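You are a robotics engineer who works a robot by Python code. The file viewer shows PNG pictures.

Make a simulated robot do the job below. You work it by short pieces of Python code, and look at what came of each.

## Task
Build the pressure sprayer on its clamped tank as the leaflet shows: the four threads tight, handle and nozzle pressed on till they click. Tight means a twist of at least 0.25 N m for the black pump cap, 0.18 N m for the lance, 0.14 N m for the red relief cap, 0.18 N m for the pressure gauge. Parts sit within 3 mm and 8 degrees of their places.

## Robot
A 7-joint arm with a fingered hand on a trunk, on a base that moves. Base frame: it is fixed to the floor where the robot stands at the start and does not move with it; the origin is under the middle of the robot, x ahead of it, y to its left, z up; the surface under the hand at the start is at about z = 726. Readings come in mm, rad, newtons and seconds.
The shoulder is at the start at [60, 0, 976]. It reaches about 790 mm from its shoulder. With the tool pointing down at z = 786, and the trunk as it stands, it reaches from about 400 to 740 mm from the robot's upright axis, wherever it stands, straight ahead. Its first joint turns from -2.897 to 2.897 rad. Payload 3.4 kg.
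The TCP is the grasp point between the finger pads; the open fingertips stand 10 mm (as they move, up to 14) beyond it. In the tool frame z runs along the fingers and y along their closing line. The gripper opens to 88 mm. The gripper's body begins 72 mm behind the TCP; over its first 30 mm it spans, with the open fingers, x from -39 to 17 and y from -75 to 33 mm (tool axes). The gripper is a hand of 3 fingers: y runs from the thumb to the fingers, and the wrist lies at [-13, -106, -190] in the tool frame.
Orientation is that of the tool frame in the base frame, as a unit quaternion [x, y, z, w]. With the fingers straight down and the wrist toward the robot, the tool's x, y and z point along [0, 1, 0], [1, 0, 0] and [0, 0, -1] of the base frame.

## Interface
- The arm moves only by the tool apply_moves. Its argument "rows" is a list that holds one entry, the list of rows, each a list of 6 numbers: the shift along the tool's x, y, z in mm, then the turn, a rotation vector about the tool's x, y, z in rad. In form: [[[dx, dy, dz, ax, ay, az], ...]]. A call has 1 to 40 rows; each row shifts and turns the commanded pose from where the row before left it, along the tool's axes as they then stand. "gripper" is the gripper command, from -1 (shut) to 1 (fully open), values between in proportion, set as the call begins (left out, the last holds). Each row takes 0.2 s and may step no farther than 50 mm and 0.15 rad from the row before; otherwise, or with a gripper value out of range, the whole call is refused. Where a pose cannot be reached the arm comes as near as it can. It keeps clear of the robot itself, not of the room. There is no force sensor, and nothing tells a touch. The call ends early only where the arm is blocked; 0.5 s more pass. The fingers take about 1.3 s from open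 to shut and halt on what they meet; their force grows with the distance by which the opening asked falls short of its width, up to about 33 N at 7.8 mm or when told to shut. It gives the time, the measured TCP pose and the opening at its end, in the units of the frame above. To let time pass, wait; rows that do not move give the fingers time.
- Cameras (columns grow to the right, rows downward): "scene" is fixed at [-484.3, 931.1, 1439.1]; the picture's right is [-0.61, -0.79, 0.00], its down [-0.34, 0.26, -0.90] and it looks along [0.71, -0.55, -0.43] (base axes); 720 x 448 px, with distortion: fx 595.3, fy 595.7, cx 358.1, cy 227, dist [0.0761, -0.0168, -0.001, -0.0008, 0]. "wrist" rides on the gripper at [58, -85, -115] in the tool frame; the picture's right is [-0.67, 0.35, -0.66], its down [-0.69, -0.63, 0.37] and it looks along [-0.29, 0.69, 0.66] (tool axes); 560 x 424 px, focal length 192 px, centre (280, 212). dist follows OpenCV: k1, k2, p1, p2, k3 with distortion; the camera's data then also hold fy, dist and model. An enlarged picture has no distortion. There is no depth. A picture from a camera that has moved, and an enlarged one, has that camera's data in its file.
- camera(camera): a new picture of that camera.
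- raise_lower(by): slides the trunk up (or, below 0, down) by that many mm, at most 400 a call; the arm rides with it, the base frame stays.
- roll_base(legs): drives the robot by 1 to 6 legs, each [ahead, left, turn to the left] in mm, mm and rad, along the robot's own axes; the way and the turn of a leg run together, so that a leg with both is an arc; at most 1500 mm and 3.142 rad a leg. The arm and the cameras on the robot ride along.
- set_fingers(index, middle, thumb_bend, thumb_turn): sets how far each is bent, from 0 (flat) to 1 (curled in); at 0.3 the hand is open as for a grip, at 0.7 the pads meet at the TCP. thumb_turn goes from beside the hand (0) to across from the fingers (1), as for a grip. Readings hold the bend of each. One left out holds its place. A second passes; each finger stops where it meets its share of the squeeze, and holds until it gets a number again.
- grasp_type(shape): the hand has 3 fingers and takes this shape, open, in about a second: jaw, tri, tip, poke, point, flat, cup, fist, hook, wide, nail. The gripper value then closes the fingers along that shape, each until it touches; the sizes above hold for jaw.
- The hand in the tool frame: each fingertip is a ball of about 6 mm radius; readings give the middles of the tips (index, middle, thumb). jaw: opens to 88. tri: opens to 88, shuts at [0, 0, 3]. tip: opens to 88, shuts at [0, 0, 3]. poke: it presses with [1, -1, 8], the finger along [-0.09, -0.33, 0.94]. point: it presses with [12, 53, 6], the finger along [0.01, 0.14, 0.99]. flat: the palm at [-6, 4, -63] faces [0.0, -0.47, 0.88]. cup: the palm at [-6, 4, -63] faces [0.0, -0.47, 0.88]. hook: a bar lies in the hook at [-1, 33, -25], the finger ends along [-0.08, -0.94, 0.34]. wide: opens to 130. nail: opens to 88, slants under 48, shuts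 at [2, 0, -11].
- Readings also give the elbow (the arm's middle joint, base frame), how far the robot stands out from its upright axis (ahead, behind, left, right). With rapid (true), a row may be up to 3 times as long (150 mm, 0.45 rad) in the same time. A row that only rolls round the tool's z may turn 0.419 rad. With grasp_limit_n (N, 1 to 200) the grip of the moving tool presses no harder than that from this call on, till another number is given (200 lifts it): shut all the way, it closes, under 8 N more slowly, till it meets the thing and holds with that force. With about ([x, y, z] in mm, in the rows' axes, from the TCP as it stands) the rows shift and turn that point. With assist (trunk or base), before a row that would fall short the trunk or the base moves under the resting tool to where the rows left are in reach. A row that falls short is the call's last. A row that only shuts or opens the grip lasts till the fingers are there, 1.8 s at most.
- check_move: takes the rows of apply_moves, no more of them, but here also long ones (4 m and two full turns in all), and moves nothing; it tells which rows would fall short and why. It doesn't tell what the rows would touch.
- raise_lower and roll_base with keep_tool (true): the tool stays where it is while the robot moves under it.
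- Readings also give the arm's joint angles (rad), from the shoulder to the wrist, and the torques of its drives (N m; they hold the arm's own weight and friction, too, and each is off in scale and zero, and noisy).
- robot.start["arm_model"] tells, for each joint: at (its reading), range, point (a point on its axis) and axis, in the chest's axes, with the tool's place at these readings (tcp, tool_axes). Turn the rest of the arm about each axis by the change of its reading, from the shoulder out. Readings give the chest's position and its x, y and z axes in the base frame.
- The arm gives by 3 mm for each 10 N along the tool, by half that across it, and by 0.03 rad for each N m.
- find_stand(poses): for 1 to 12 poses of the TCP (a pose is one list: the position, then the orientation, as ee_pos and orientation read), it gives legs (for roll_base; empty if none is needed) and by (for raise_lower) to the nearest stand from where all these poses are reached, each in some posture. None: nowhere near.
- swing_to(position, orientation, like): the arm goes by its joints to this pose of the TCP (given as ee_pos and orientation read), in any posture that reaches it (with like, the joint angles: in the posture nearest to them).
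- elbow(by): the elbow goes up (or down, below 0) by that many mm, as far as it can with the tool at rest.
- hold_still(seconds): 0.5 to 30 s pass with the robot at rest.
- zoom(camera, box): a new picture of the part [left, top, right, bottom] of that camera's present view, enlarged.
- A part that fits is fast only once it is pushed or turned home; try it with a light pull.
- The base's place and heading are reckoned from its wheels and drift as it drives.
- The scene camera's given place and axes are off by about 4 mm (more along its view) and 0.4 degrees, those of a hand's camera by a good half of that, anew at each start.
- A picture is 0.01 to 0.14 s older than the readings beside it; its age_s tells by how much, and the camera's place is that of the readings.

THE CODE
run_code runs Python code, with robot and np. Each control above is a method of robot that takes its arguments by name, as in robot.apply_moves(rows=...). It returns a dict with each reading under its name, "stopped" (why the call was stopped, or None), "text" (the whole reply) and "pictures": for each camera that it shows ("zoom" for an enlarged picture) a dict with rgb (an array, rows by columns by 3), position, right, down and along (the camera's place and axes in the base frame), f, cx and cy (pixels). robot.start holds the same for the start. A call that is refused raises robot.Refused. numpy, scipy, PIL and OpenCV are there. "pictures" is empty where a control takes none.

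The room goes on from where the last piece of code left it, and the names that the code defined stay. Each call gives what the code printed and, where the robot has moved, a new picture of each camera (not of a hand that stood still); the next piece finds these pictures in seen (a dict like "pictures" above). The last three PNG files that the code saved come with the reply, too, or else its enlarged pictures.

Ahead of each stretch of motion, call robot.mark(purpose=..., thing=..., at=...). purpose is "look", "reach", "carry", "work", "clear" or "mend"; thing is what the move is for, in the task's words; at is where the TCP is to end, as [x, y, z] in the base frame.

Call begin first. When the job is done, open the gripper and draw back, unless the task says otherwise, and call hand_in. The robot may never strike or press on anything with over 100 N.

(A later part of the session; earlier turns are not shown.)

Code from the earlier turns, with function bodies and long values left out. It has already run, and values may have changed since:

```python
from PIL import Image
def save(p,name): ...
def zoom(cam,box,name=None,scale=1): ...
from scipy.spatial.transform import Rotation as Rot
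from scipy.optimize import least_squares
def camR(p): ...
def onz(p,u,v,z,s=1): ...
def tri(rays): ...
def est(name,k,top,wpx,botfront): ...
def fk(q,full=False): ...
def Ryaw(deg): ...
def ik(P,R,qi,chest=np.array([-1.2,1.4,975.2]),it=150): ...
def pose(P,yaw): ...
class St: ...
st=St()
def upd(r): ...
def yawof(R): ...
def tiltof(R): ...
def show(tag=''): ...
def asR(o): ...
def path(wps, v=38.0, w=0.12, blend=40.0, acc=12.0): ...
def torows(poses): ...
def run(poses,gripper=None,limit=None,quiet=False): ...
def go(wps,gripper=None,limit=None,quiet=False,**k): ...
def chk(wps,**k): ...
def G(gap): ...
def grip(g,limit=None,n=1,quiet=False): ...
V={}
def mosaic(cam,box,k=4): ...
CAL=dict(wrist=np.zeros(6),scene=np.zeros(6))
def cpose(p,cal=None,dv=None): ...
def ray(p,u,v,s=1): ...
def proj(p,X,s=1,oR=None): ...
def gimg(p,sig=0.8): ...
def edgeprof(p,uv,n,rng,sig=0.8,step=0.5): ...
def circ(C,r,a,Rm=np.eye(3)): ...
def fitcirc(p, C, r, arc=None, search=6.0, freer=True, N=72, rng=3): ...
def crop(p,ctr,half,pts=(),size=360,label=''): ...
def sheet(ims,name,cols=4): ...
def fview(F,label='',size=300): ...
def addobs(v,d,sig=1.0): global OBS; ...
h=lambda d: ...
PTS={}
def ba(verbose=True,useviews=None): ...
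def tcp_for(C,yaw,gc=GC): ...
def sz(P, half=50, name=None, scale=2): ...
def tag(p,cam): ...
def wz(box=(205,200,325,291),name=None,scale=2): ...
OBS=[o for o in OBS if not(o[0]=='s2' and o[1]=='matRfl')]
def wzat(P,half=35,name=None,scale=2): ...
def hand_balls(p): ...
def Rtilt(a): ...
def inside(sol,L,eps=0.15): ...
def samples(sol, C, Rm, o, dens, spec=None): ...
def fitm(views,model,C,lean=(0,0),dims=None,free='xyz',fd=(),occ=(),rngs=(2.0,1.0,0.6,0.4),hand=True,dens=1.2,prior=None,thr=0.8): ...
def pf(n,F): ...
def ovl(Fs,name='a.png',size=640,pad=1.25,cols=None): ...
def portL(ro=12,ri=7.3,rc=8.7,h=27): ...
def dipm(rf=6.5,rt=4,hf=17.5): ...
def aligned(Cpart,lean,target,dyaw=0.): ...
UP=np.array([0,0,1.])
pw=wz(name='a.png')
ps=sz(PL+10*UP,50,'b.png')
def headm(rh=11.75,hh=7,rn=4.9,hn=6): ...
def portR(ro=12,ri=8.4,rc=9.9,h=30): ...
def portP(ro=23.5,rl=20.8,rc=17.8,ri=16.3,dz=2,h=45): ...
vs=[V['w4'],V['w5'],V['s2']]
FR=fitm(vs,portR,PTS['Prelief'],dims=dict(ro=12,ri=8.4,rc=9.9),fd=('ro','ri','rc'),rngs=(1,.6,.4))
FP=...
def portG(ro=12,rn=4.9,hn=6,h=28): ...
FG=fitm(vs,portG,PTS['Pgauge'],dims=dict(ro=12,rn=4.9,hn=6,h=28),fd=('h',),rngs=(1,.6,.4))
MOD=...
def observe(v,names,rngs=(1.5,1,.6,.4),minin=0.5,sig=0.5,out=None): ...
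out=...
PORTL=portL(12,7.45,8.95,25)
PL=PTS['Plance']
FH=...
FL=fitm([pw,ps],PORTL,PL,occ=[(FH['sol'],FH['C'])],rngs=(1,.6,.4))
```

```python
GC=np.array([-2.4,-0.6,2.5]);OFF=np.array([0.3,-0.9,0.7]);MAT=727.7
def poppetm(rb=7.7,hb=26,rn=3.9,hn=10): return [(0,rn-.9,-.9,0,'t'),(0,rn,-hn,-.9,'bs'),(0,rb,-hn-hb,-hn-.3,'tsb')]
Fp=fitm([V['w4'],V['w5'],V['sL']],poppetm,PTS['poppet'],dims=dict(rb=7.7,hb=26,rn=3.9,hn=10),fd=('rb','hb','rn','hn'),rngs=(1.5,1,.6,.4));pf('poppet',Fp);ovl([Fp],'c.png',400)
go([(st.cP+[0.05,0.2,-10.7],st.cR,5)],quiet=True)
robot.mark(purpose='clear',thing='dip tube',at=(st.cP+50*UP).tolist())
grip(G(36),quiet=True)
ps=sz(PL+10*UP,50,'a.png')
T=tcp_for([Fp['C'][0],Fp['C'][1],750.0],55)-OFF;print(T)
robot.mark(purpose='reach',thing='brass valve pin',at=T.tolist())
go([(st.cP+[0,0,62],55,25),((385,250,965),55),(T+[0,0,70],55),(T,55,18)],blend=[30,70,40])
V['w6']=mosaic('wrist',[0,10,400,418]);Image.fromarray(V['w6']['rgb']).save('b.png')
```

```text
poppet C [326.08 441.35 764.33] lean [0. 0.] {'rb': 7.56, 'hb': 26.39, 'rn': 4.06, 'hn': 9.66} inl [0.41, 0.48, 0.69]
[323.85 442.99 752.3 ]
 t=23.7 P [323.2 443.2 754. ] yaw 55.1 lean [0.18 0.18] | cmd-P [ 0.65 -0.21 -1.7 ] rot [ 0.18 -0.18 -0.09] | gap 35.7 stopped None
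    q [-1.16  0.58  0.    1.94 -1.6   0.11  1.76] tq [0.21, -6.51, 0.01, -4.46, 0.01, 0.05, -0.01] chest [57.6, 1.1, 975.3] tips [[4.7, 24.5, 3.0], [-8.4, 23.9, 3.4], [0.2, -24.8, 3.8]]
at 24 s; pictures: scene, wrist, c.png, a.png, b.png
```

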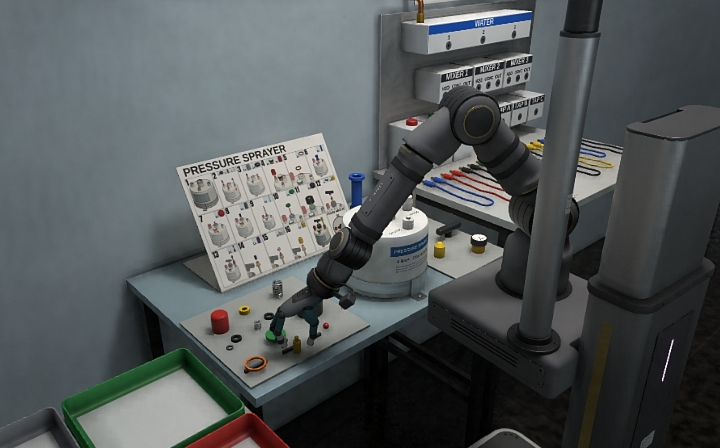

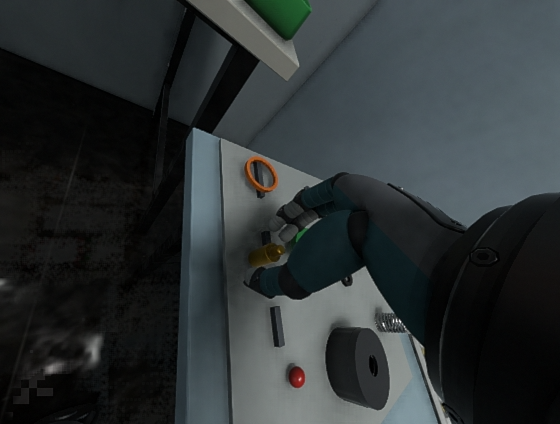

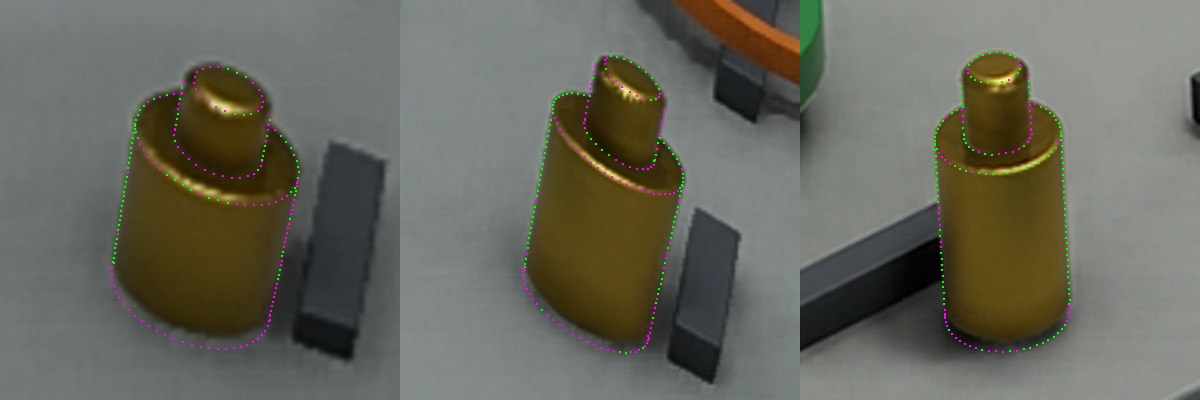

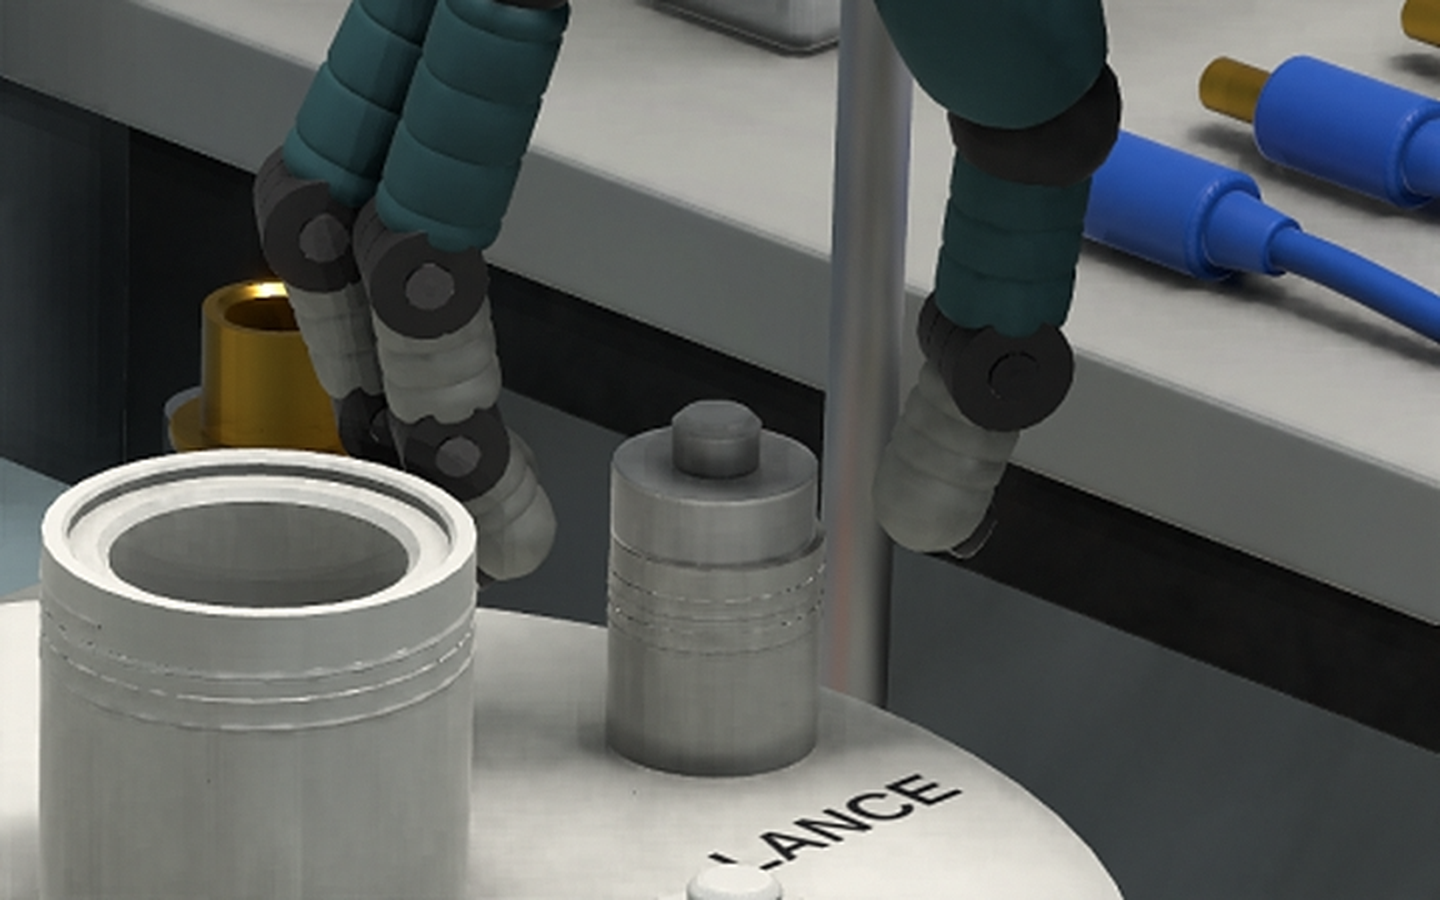

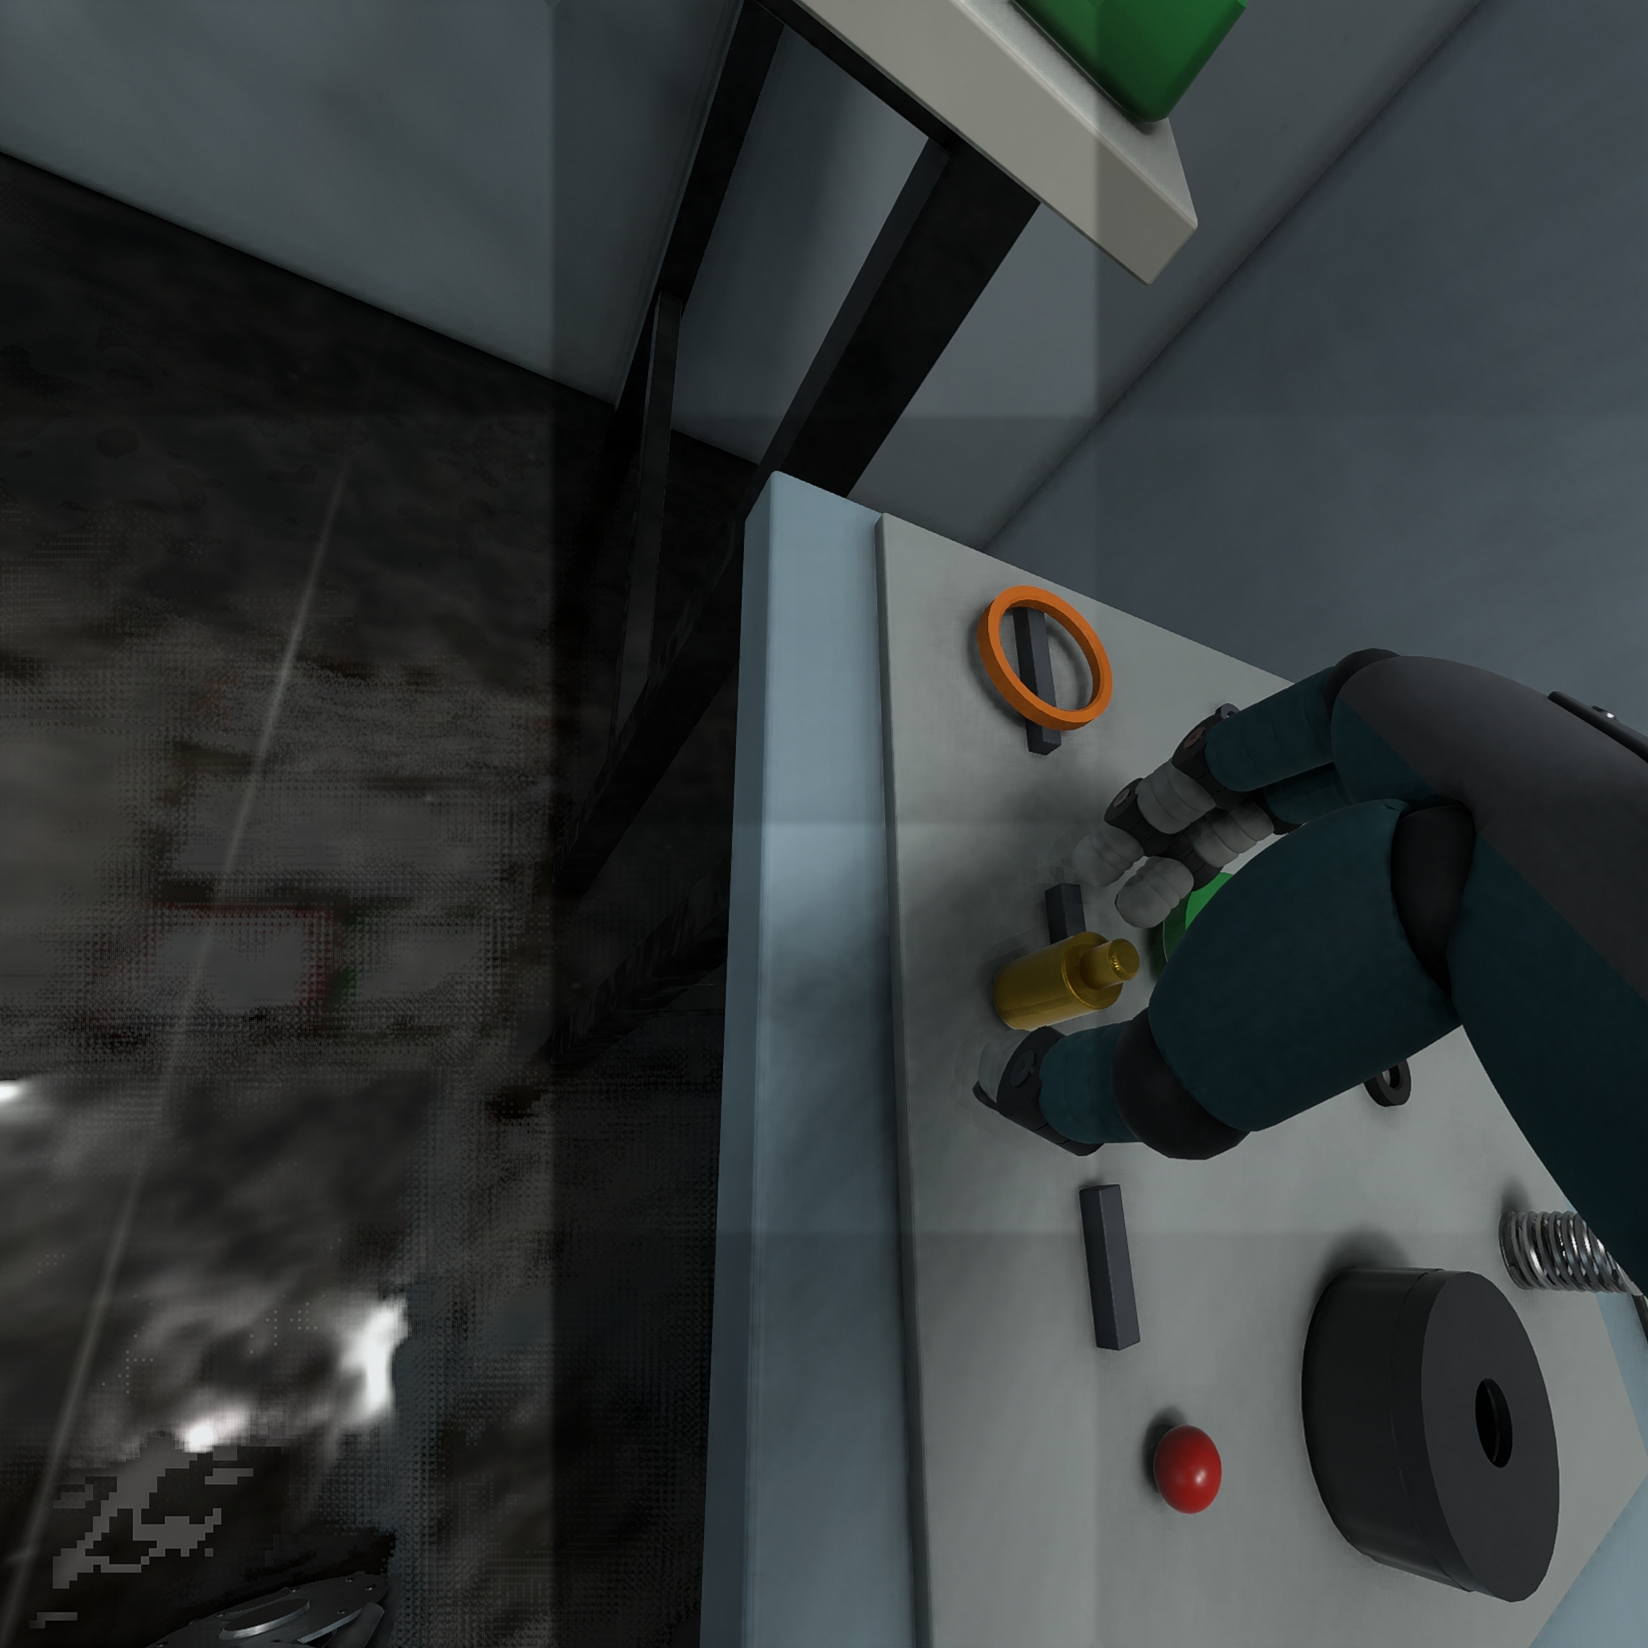

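```python
MOD['poppet']=Fp['sol'];PTS['poppet']=Fp['C']
OBS=[o for o in OBS if o[1]!='poppet']
for v in ('w4','w5','sL'): observe(v,['poppet'],minin=0.3,sig=0.7)
addobs('w6',dict(matLfl=(884,513),ball=(1187,1469)),1.0)
observe('w6',['poppet','ring','cap'],rngs=(2.5,1.5,1,.6,.4),minin=0.4)
ba(False)
def truepose(p):
    dv=p.get('dv',np.zeros(6));return p['tP']+dv[:3],Rot.from_rotvec(dv[3:]).as_matrix()@p['tR']
def intool(p,C): P,R=truepose(p);return R.T@(np.asarray(C)-P)
print(CAL,V['w6']['dv'],'true-cmd',truepose(V['w6'])[0]-st.cP)
print(PTS['poppet'],intool(V['w6'],[*PTS['poppet'][:2],750.5]))
ps=sz(PTS['poppet']-10*UP,45,'a.png')
out=[];observe('w6',['poppet','ring','cap'],out=out);sheet([ovl([F],None,400)[0] for F in out],'b.png')
```

```text
w4 ['poppet 0.56 1.8']
w5 ['poppet 0.43 1.2']
sL ['poppet 0.69 0.0']
w6 ['poppet 0.63 0.8', 'ring 0.74 1.3', 'cap 0.73 0.6']
{'wrist': array([ 2.57, -1.26,  1.94, -0.  ,  0.  , -0.  ]), 'scene': array([ 6.25, -0.34, -7.21,  0.  ,  0.  ,  0.  ])} [-0.09  0.15  0.18 -0.   -0.    0.  ] true-cmd [-0.75  0.36  1.88]
[326.28 440.95 764.47] [-3.98 -0.14  3.68]
w6 ['poppet 0.59 0.1', 'ring 0.76 0.1', 'cap 0.72 0.1']
at 24 s; pictures: a.png, b.png
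```

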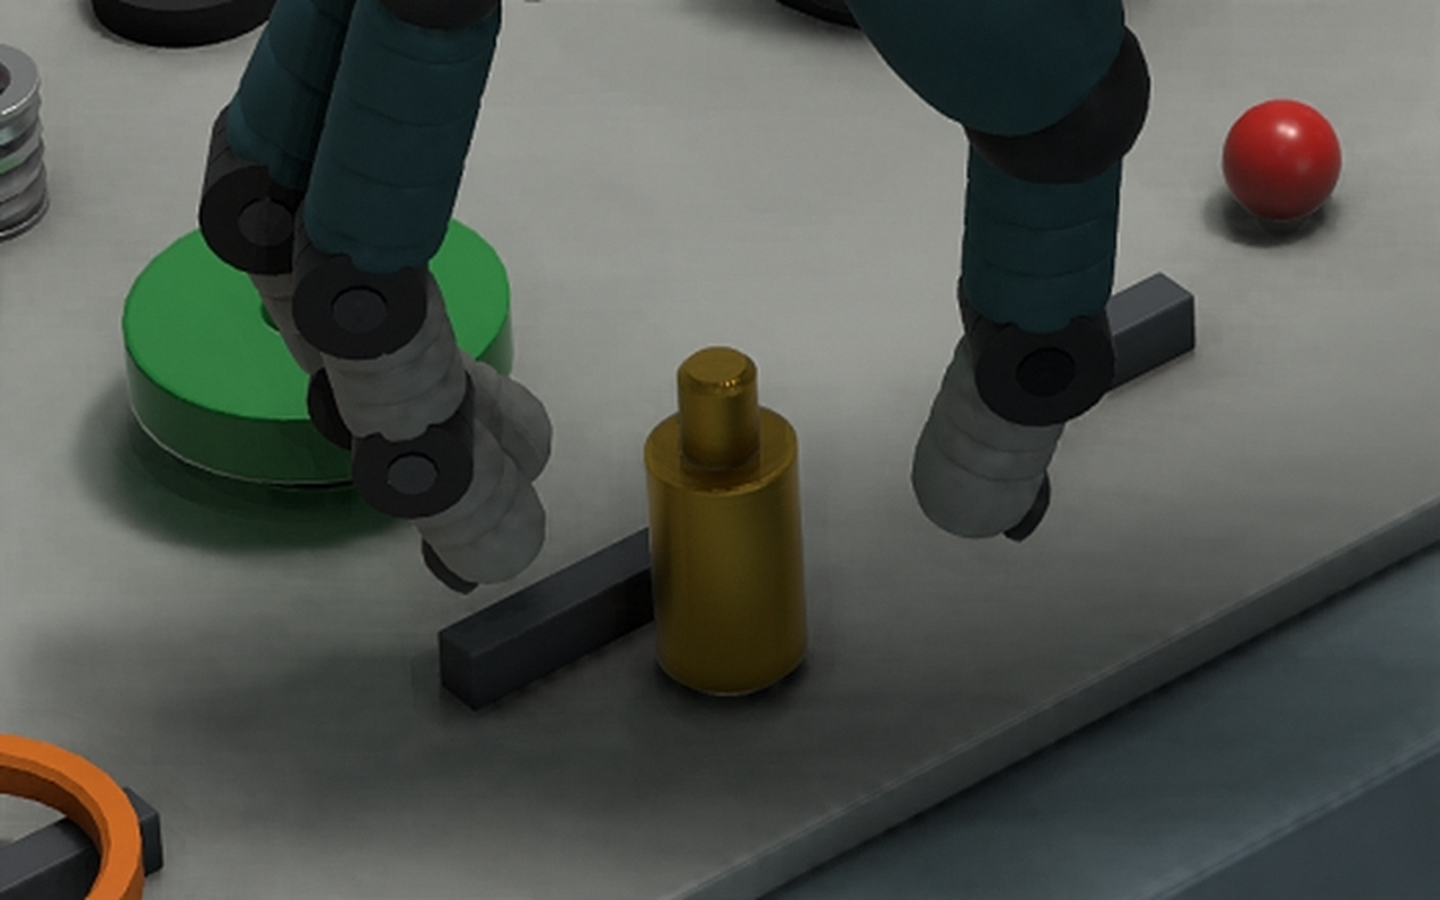

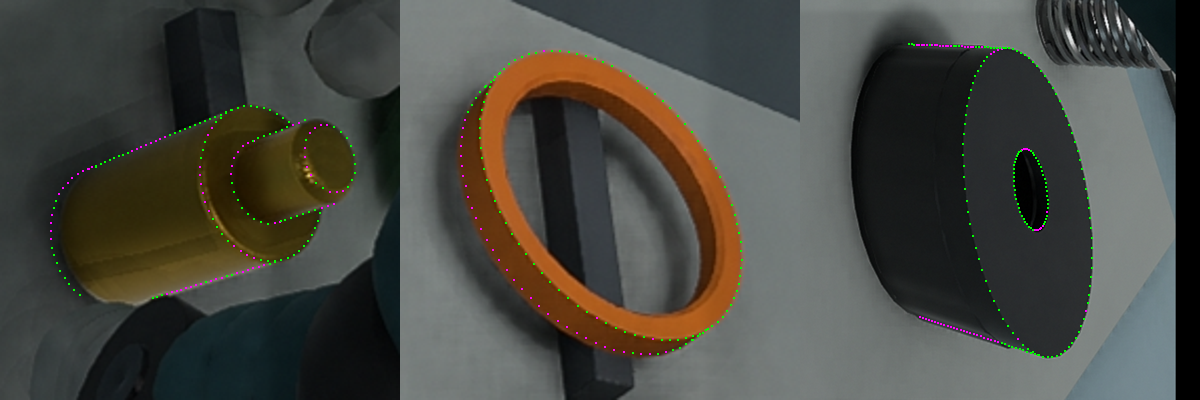

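```python
def centre(p,C,gc=None,tol=0.5):
    gc=GC if gc is None else gc;P,R=truepose(p);d=R@(intool(p,C)-gc);print('centre by',d)
    if np.linalg.norm(d)>tol: run([(st.cP+d,st.cR)],quiet=True)
centre(V['w6'],[*PTS['poppet'][:2],750.0])
grip(-1,limit=7)
pw=wz(name='a.png');ps=sz(PTS['poppet']-10*UP,45,'b.png')
```

```text
centre by [ 1.55 -0.53 -1.68]
 t=26.2 P [325.9 442.5 751.6] yaw 55.1 lean [0.18 0.18] | cmd-P [-0.49 -0.04 -0.98] rot [ 0.18 -0.18 -0.09] | gap 8.1 stopped None
    q [-1.15  0.58 -0.    1.93 -1.65  0.11  1.8 ] tq [0.16, -6.49, -0.18, -4.26, -0.01, 0.09, 0.0] chest [57.6, 1.1, 975.3] tips [[5.6, 3.8, 3.2], [-9.5, 12.7, 3.5], [0.2, -9.7, 2.0]]
at 26 s; pictures: scene, wrist, a.png, b.png
```

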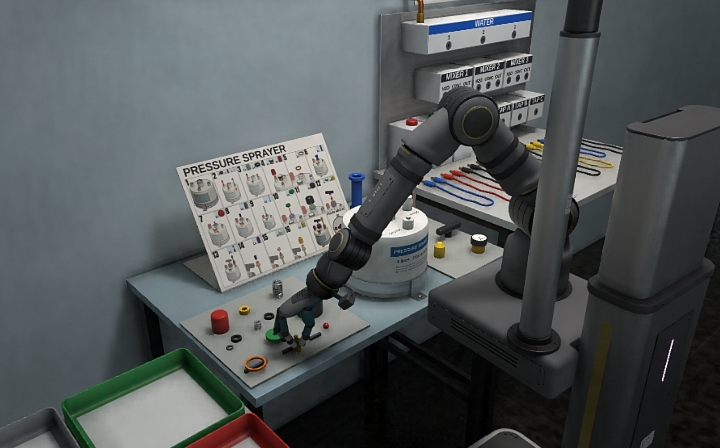

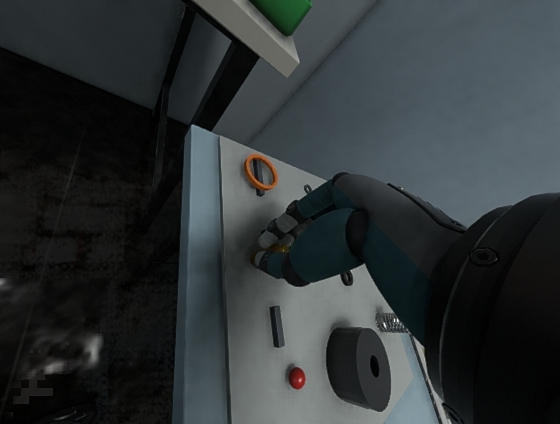

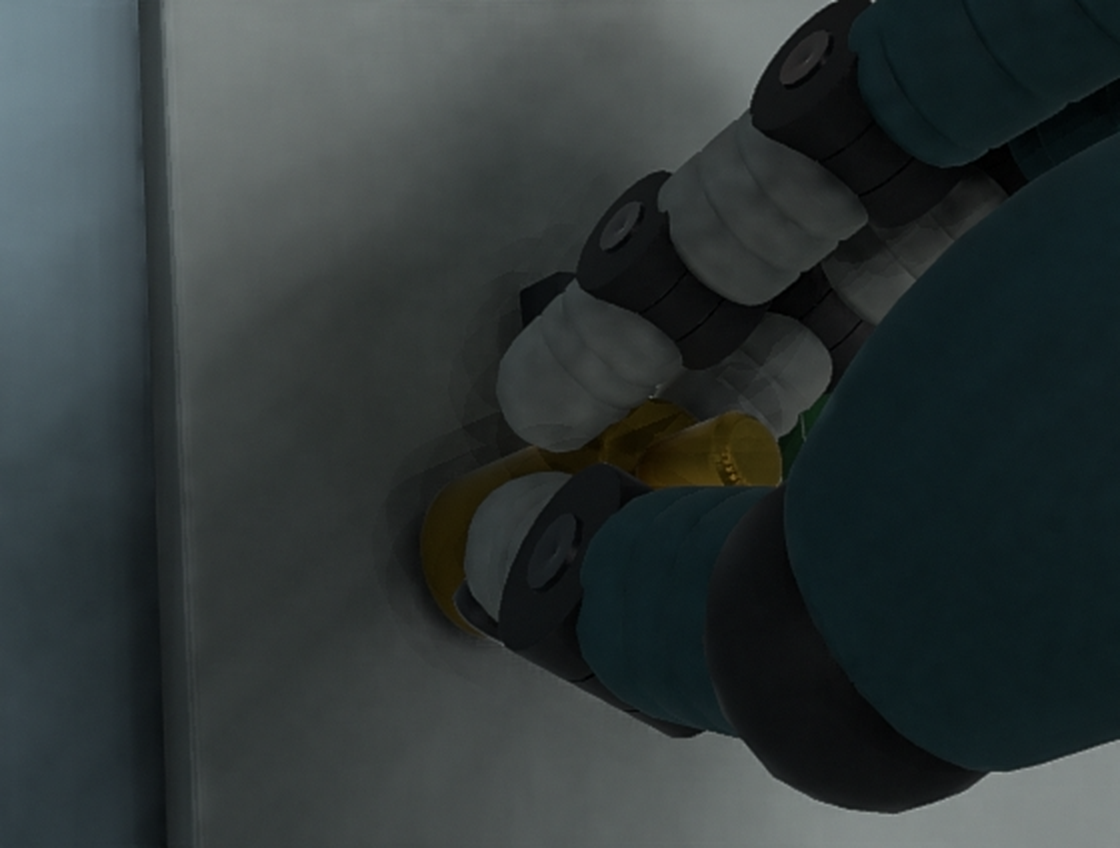

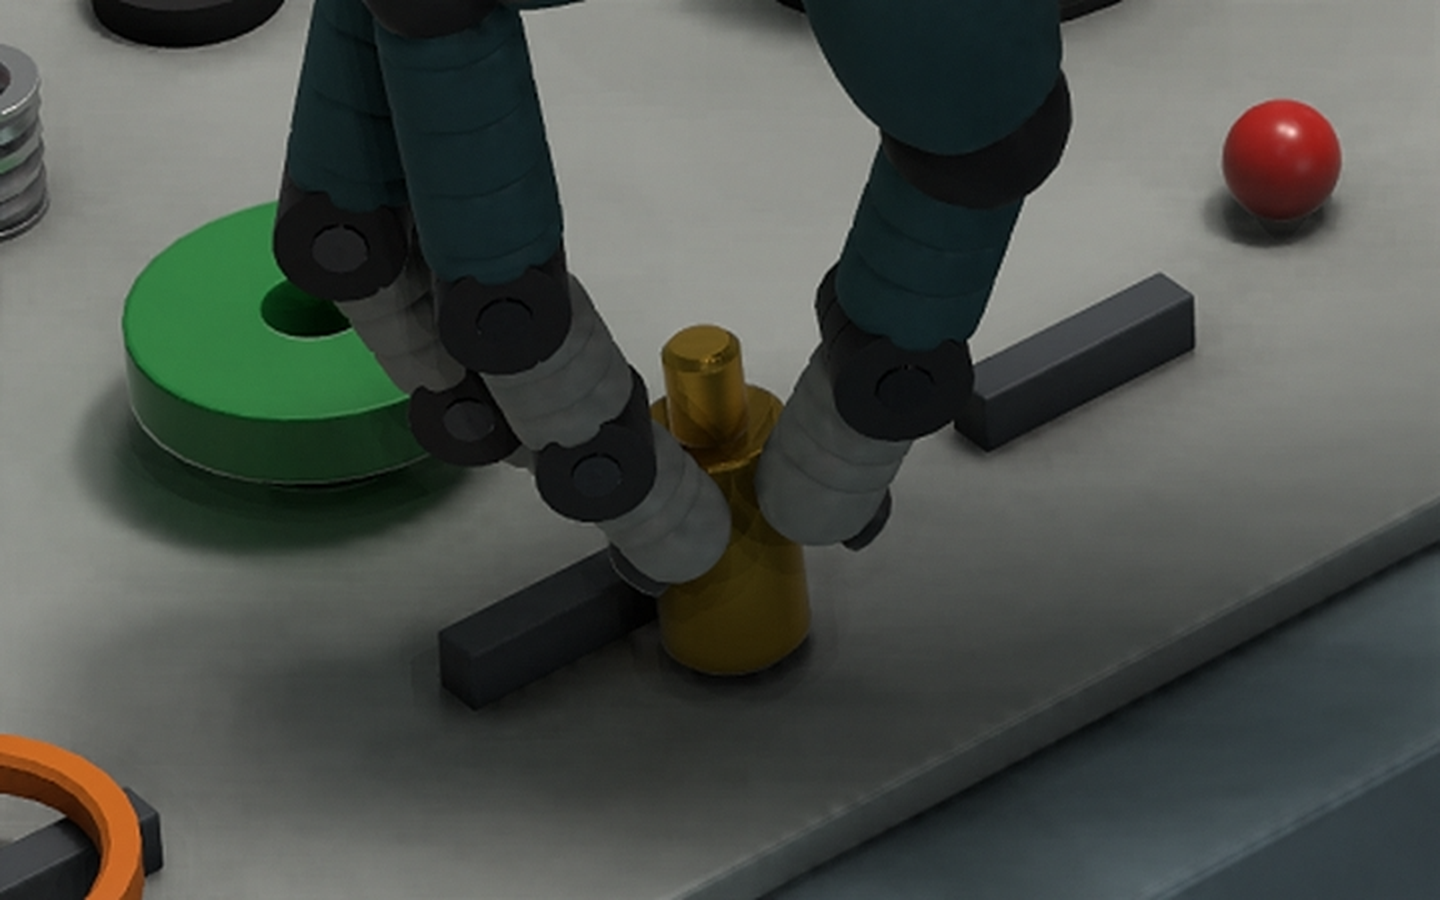

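```python
robot.mark(purpose='mend',thing='brass valve pin',at=st.cP.tolist())
grip(G(25))
def reg(p,things,rngs=(2.5,1.5,1,.6,.4),pts=None,quiet=False):
    # find this wrist view's small pose error from things whose places are known
    p['dv']=np.zeros(6);H,W=p['rgb'].shape[:2]
    for it in range(2):
        obs=[(PTS[n],np.array(uv,float),1.0,n) for n,uv in (pts or {}).items()];txt=[]
        for n in things:
            uv=proj(p,PTS[n])
            if not(15<uv[0]<W-15 and 15<uv[1]<H-15): continue
            try: F=fitm([p],MOD[n],PTS[n],free='xy',rngs=rngs if it==0 else (1,.6,.4),prior=[3,3,3,1,1])
            except Exception as e: continue
            txt.append('%s %.2f'%(n,F['inl'][0]))
            if F['inl'][0]>=0.45 and len(F['ov'][0][2])>20: obs.append((PTS[n],proj(p,F['C']),0.5*p['f']/768,n))
        sc=np.array([.7,.7,.7,.002,.002,.002])
        f=lambda dv:np.concatenate([(proj(p,X,oR=cpose(p,dv=dv))-uv)/s for X,uv,s,n in obs]+[dv/sc])
        s=least_squares(f,p['dv'],loss='soft_l1',f_scale=2,x_scale=sc);p['dv']=s.x
    if not quiet: print('reg',txt,'dv',s.x[:3],np.degrees(s.x[3:]),'res',np.abs(s.fun[:-6]).max() if obs else None,'true-cmd',truepose(p)[0]-p['cP'])
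    return s.x
w=mosaic('wrist',[150,110,400,418]);reg(w,['ring','cap'])
pw=wz();pw['dv']=w['dv'];ps=sz(PTS['poppet']-10*UP,45)
F=fitm([pw,ps],MOD['poppet'],PTS['poppet']+[1.5,-.5,0],rngs=(2.5,1.5,1,.6,.4));pf('poppet',F);ovl([F]);print(intool(pw,[*F['C'][:2],750]))
```

```text
t=27.4 P [326.  442.5 751.7] yaw 55.1 lean [0.18 0.18] | cmd-P [-0.59 -0.04 -1.08] rot [ 0.18 -0.18 -0.09] | gap 23.8 stopped None
    q [-1.15  0.58 -0.    1.93 -1.65  0.11  1.8 ] tq [0.04, -6.58, -0.12, -4.16, -0.02, 0.06, 0.01] chest [57.6, 1.1, 975.3] tips [[6.3, 18.1, 2.3], [-8.7, 18.7, 3.2], [0.1, -19.4, 2.3]]
reg ['ring 0.76', 'cap 0.75'] dv [ 0.03 -0.43 -0.41] [ 0.01  0.01 -0.03] res 0.08977843164848309 true-cmd [ 0.63 -0.39  0.68]
poppet C [328.31 439.19 764.61] lean [0. 0.] {} inl [0.67, 0.71]
[-3.52 -1.05  1.29]
at 27 s; pictures: scene, wrist, a.png
```

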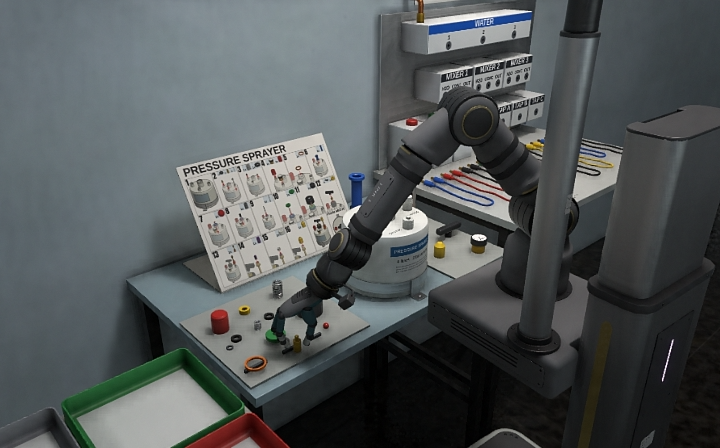

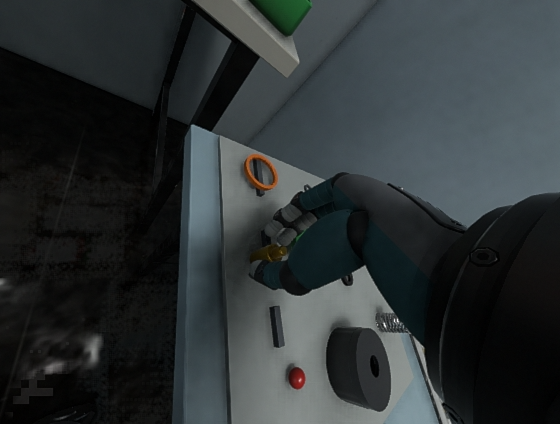

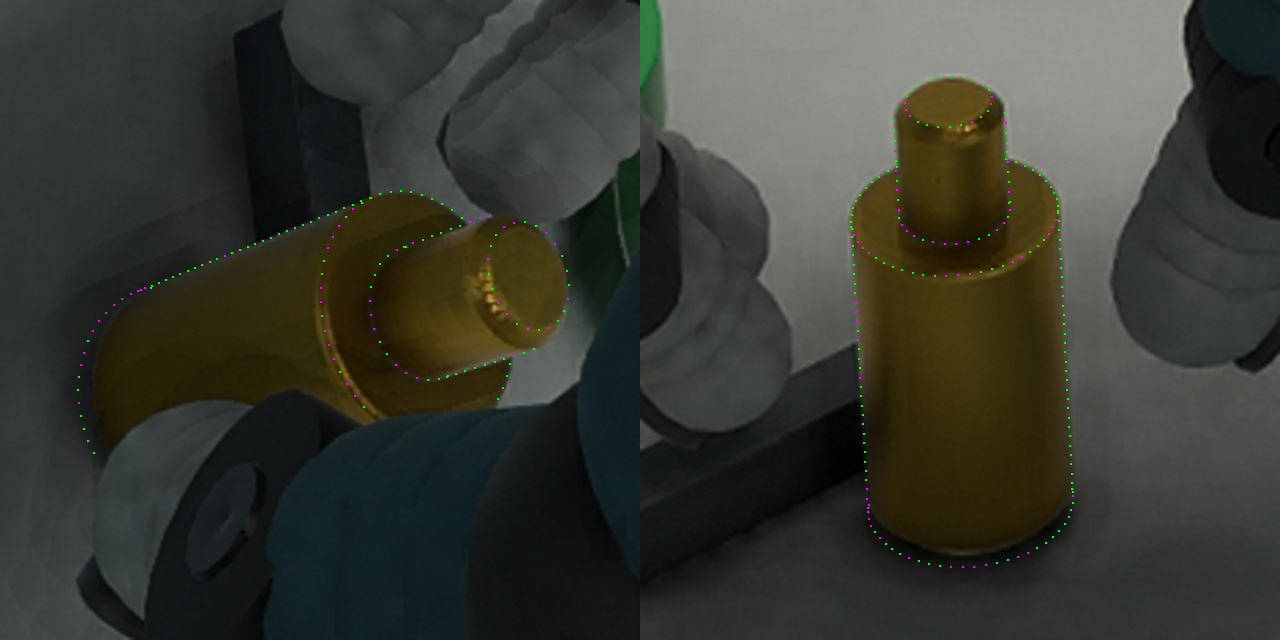

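```python
GC=np.array([-2,0.7,2.5]);Cp=F['C'].copy()
centre(pw,[*Cp[:2],750]);show()
w=mosaic('wrist',[150,110,400,418]);reg(w,['ring','cap']);print(intool(w,[*Cp[:2],750]))
```

```text
centre by [ 0.24 -2.3   1.21]
 t=28.4 P [326.6 440.8 753.3] yaw 55.1 lean [0.07 0.22] | cmd-P [-0.95 -0.64 -1.47] rot [ 0.22 -0.07 -0.09] | gap 23.9 stopped None
    q [-1.15  0.57  0.    1.94 -1.67  0.11  1.82] tq [-0.28, -6.04, -0.32, -4.43, 0.0, -0.04, 0.03] chest [57.6, 1.1, 975.3] tips [[6.3, 18.1, 2.3], [-8.0, 18.4, 3.4], [0.1, -19.4, 2.3]]
reg ['ring 0.75', 'cap 0.76'] dv [ 0.66 -1.15 -0.4 ] [ 0.01  0.01 -0.06] res 0.2231076249106536 true-cmd [ 1.61 -0.51  1.07]
[-1.12  0.24  2.9 ]
at 28 s; pictures: scene, wrist, 174_zoom.png, 175_zoom.png, 176_zoom.png
```

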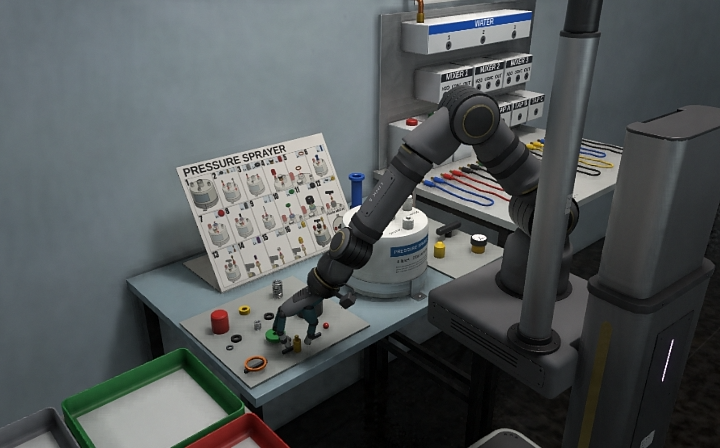

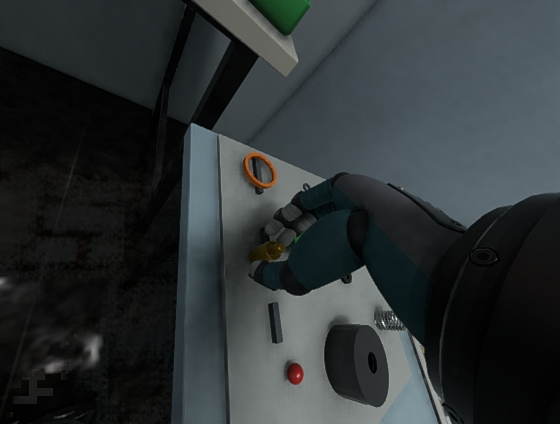

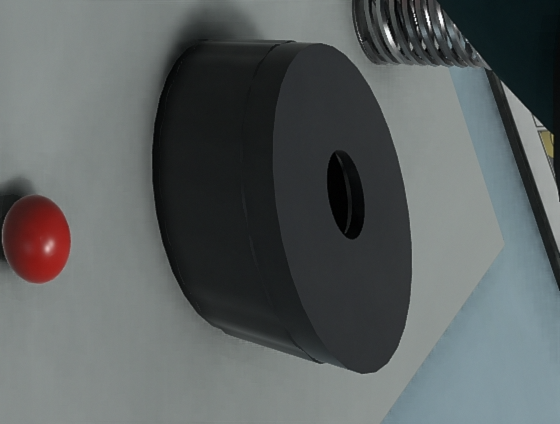

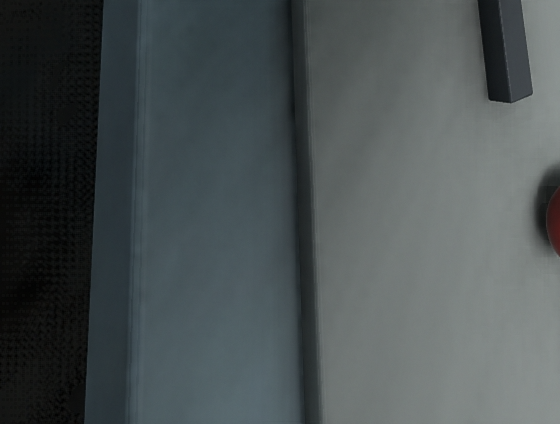

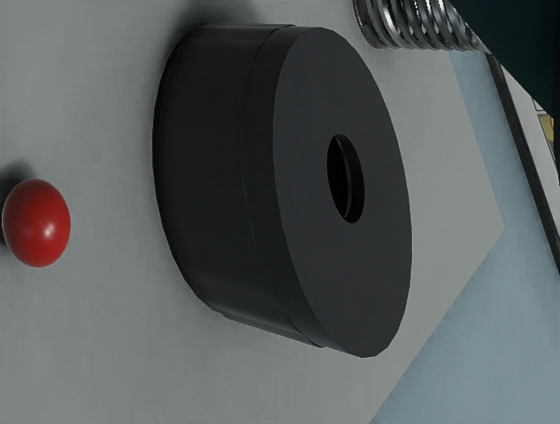

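```python
grip(G(8),limit=12)
pw=wz();pw['dv']=w['dv'];ps=sz(Cp-10*UP,45)
MOD['poppet']=poppetm(7.56,24.5,4.06,10)
F=fitm([pw,ps],MOD['poppet'],Cp,free='xyzab',rngs=(2.5,1.5,1,.6,.4),prior=[3,3,3,5,5]);pf('poppet',F);ovl([F],pad=2);print(intool(pw,F['C']-14.5*F['R'][:,2]),st.r['bend'])
```

```text
t=29.8 P [326.6 440.9 753.3] yaw 55.1 lean [0.18 0.18] | cmd-P [-0.95 -0.74 -1.47] rot [ 0.18 -0.18 -0.09] | gap 9.6 stopped None
    q [-1.15  0.58  0.    1.94 -1.67  0.11  1.81] tq [0.17, -7.01, -0.26, -3.93, 0.03, 0.04, -0.01] chest [57.6, 1.1, 975.3] tips [[5.1, 9.7, 3.0], [-9.0, 11.0, 4.2], [0.1, -10.6, 1.9]]
poppet C [329.25 439.06 764.43] lean [1.86 0.94] {} inl [0.69, 0.73]
[-1.78  0.13  2.96] [0.68, 0.65, 0.66, 1.0]
at 30 s; pictures: scene, wrist, a.png
```

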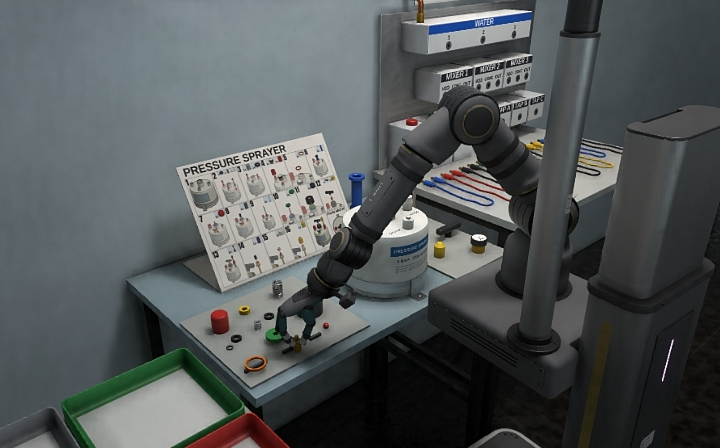

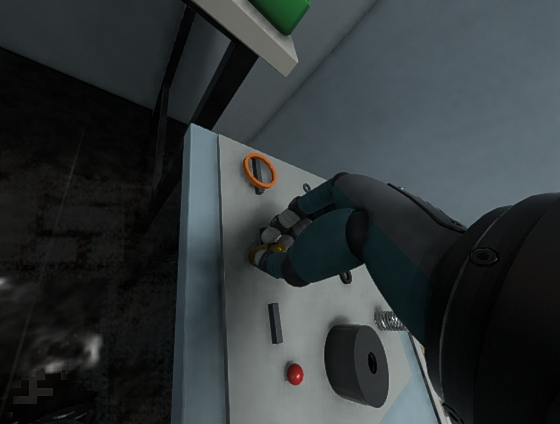

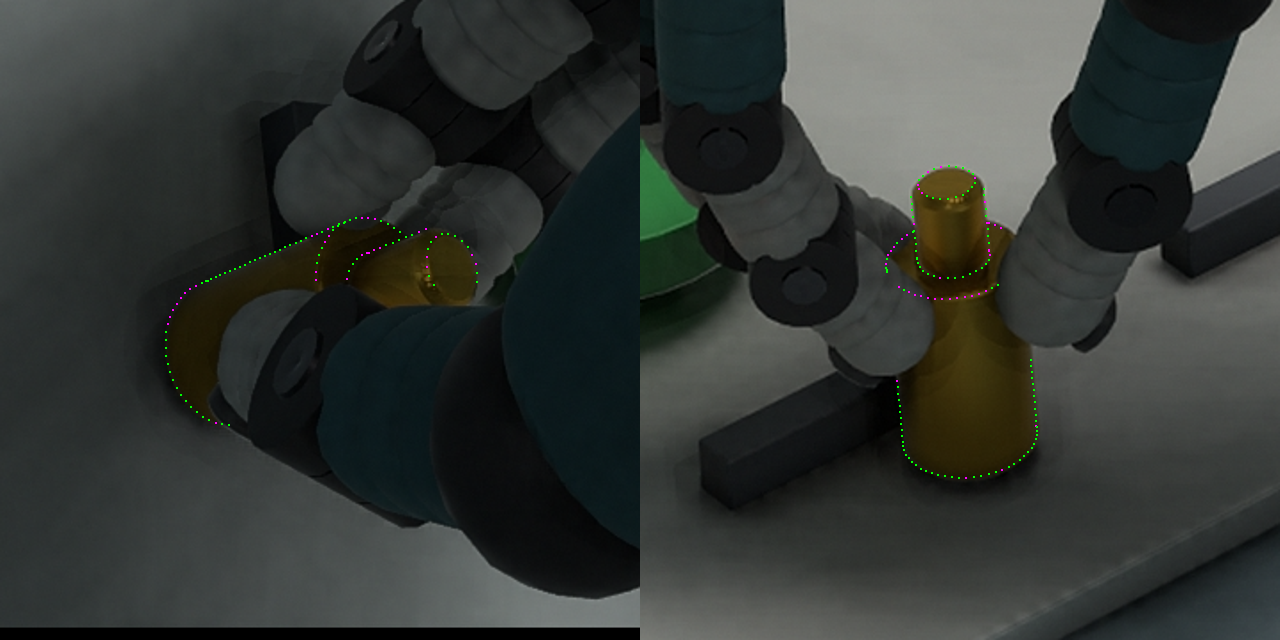

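```python
PR=PTS['Prelief']
def hover(F,zref,target,off=None):
    # commanded pose that brings the held part's point at height zref (along its axis) to target, upright
    C=F['C']+zref*F['R'][:,2];P,R=aligned(C,F['lean'],target);return P,R
err_now=truepose(pw)[0]-st.cP
P1,R1=hover(F,-36,PR+6*UP);P1=P1+err_now-OFF
robot.mark(purpose='carry',thing='brass valve pin',at=(P1-21*UP).tolist())
go([(st.cP+50*UP,st.cR,20),((395,300,965),R1),(P1+28*UP,R1),(P1,R1,14)],blend=[25,60,20])
def look(things,C,half=45,box=(100,60,400,370)):
    w=mosaic('wrist',box);reg(w,things);pw=wz();pw['dv']=w['dv'];ps=sz(C,half);return w,pw,ps
w,pw,ps=look(['Ppump','Pgauge','Plance','green','ring','yellow','cap'],PR+15*UP,box=(0,10,400,418))
Cg=truepose(pw)[0]+truepose(pw)[1]@np.array([-1.8,0.1,3-14.5])
F=fitm([pw,ps],MOD['poppet'],Cg,free='xyzab',rngs=(2.5,1.5,1,.6,.4),prior=[3,3,3,5,5]);pf('poppet',F)
FR=fitm([pw,ps],MOD['Prelief'],PR,occ=[(F['sol'],F['C'],F['lean'])],rngs=(1,.6,.4));pf('port',FR);print(PR)
ovl([F,FR],pad=1.3);print(intool(pw,F['C']-14.5*F['R'][:,2]),'bottom',F['C']-36*F['R'][:,2])
```

```text
t=33.6 P [439.  193.3 942.9] yaw 55.0 lean [-1.8  -0.75] | cmd-P [-0.44 -0.48 -0.86] rot [ 0.19 -0.06  0.02] | gap 8.7 stopped None
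    q [ 0.05 -0.19  0.37  2.21  0.75  0.66 -1.14] tq [0.14, -2.25, -0.55, -5.45, 0.24, -0.39, 0.03] chest [57.6, 0.6, 975.4] tips [[5.1, 7.8, 3.0], [-9.0, 11.0, 4.2], [0.4, -10.1, 1.3]]
reg ['Ppump 0.78', 'Pgauge 0.67', 'green 0.66', 'ring 0.54', 'yellow 0.72', 'cap 0.53'] dv [-0.47  0.21 -0.04] [-0.02  0.02 -0.05] res 1.9168569514895353 true-cmd [-0.03  0.69  0.82]
poppet C [442.5  191.25 954.39] lean [ 1.13 -1.18] {} inl [0.9, 0.74]
port C [440.08 191.3  912.73] lean [0. 0.] {} inl [0.81, 0.84]
[440.44 191.03 912.36]
[-4.09  0.42  3.05] bottom [441.79 191.98 918.41]
at 34 s; pictures: scene, wrist, a.png
```

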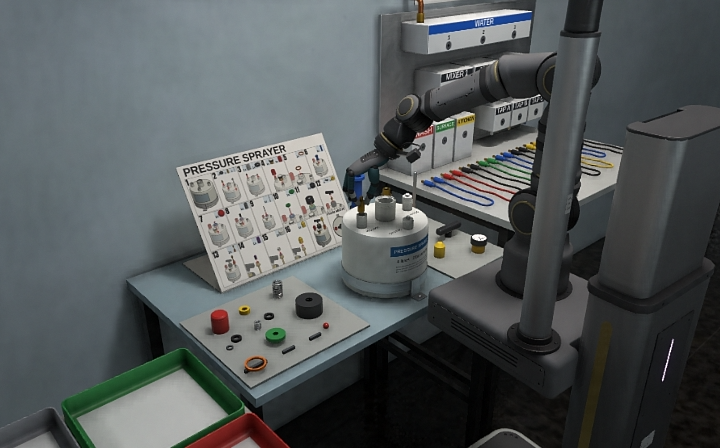

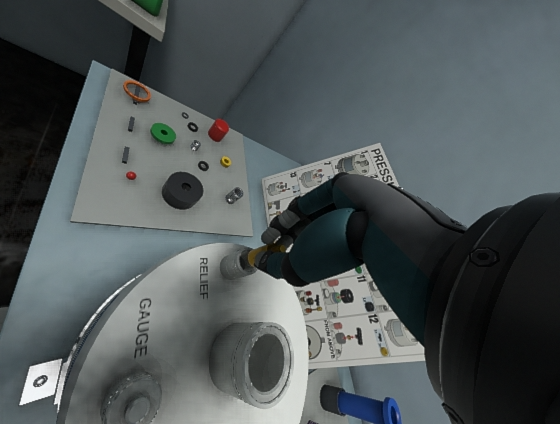

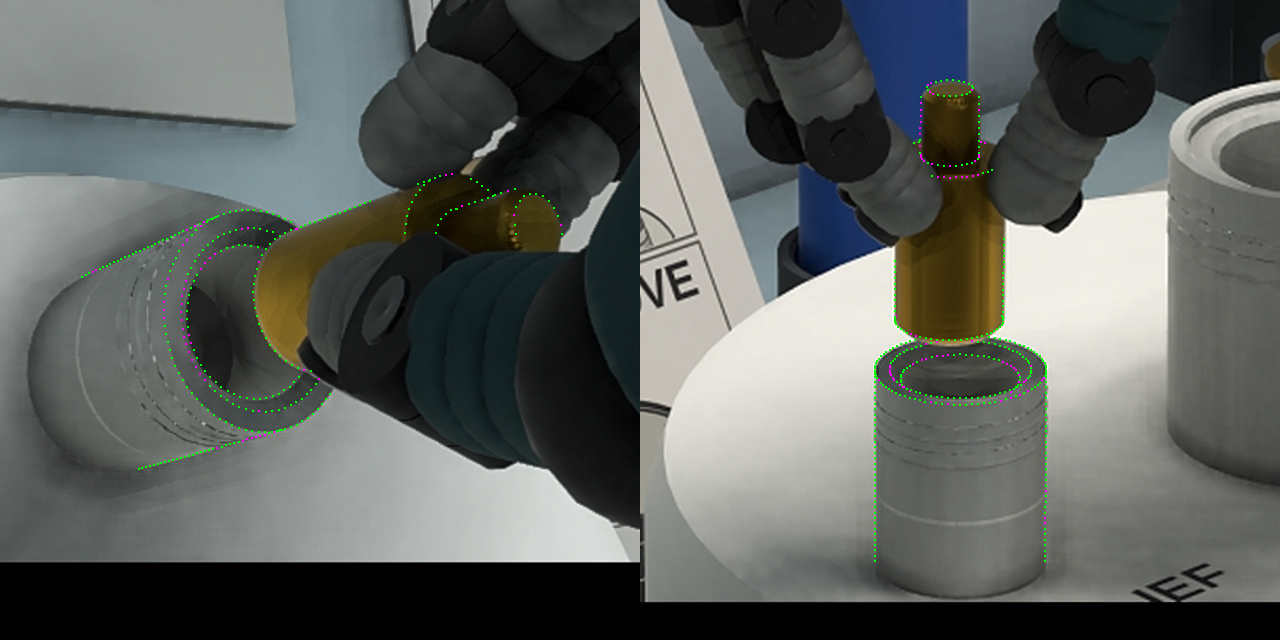

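```python
P1,R1=hover(F,-36,FR['C'])
go([(P1+3*UP,R1,5),(P1-14.5*UP,R1,5)],blend=1)
w,pw,ps=look(['Ppump','Pgauge','green','ring','yellow','cap'],PR+15*UP,box=(0,10,400,418))
F=fitm([pw,ps],MOD['poppet'],FR['C']+21.5*UP,free='xyzab',occ=[(MOD['Prelief'],FR['C'])],rngs=(2.5,1.5,1,.6,.4),prior=[3,3,3,5,5]);pf('poppet',F)
ovl([F],pad=2)
```

```text
t=35.5 P [436.9 193.6 923.4] yaw 55.2 lean [-2.72  0.13] | cmd-P [-0.51 -0.97 -1.63] rot [-0.1  -0.27 -0.17] | gap 8.0 stopped None
    q [ 0.03 -0.17  0.37  2.27  0.78  0.58 -1.19] tq [-0.03, -2.21, -0.48, -5.55, 0.24, -0.31, -0.01] chest [57.6, 0.6, 975.4] tips [[5.2, 9.2, 3.2], [-9.0, 11.0, 4.2], [0.4, -10.5, 3.0]]
reg ['Ppump 0.81', 'green 0.64', 'ring 0.50', 'yellow 0.74', 'cap 0.70'] dv [0.09 0.34 0.8 ] [0.13 0.   0.06] res 0.5407251889278086 true-cmd [0.6  1.31 2.43]
poppet C [440.45 190.75 934.1 ] lean [ 0.08 -0.58] {} inl [0.88, 0.72]
at 35 s; pictures: scene, wrist, a.png
```

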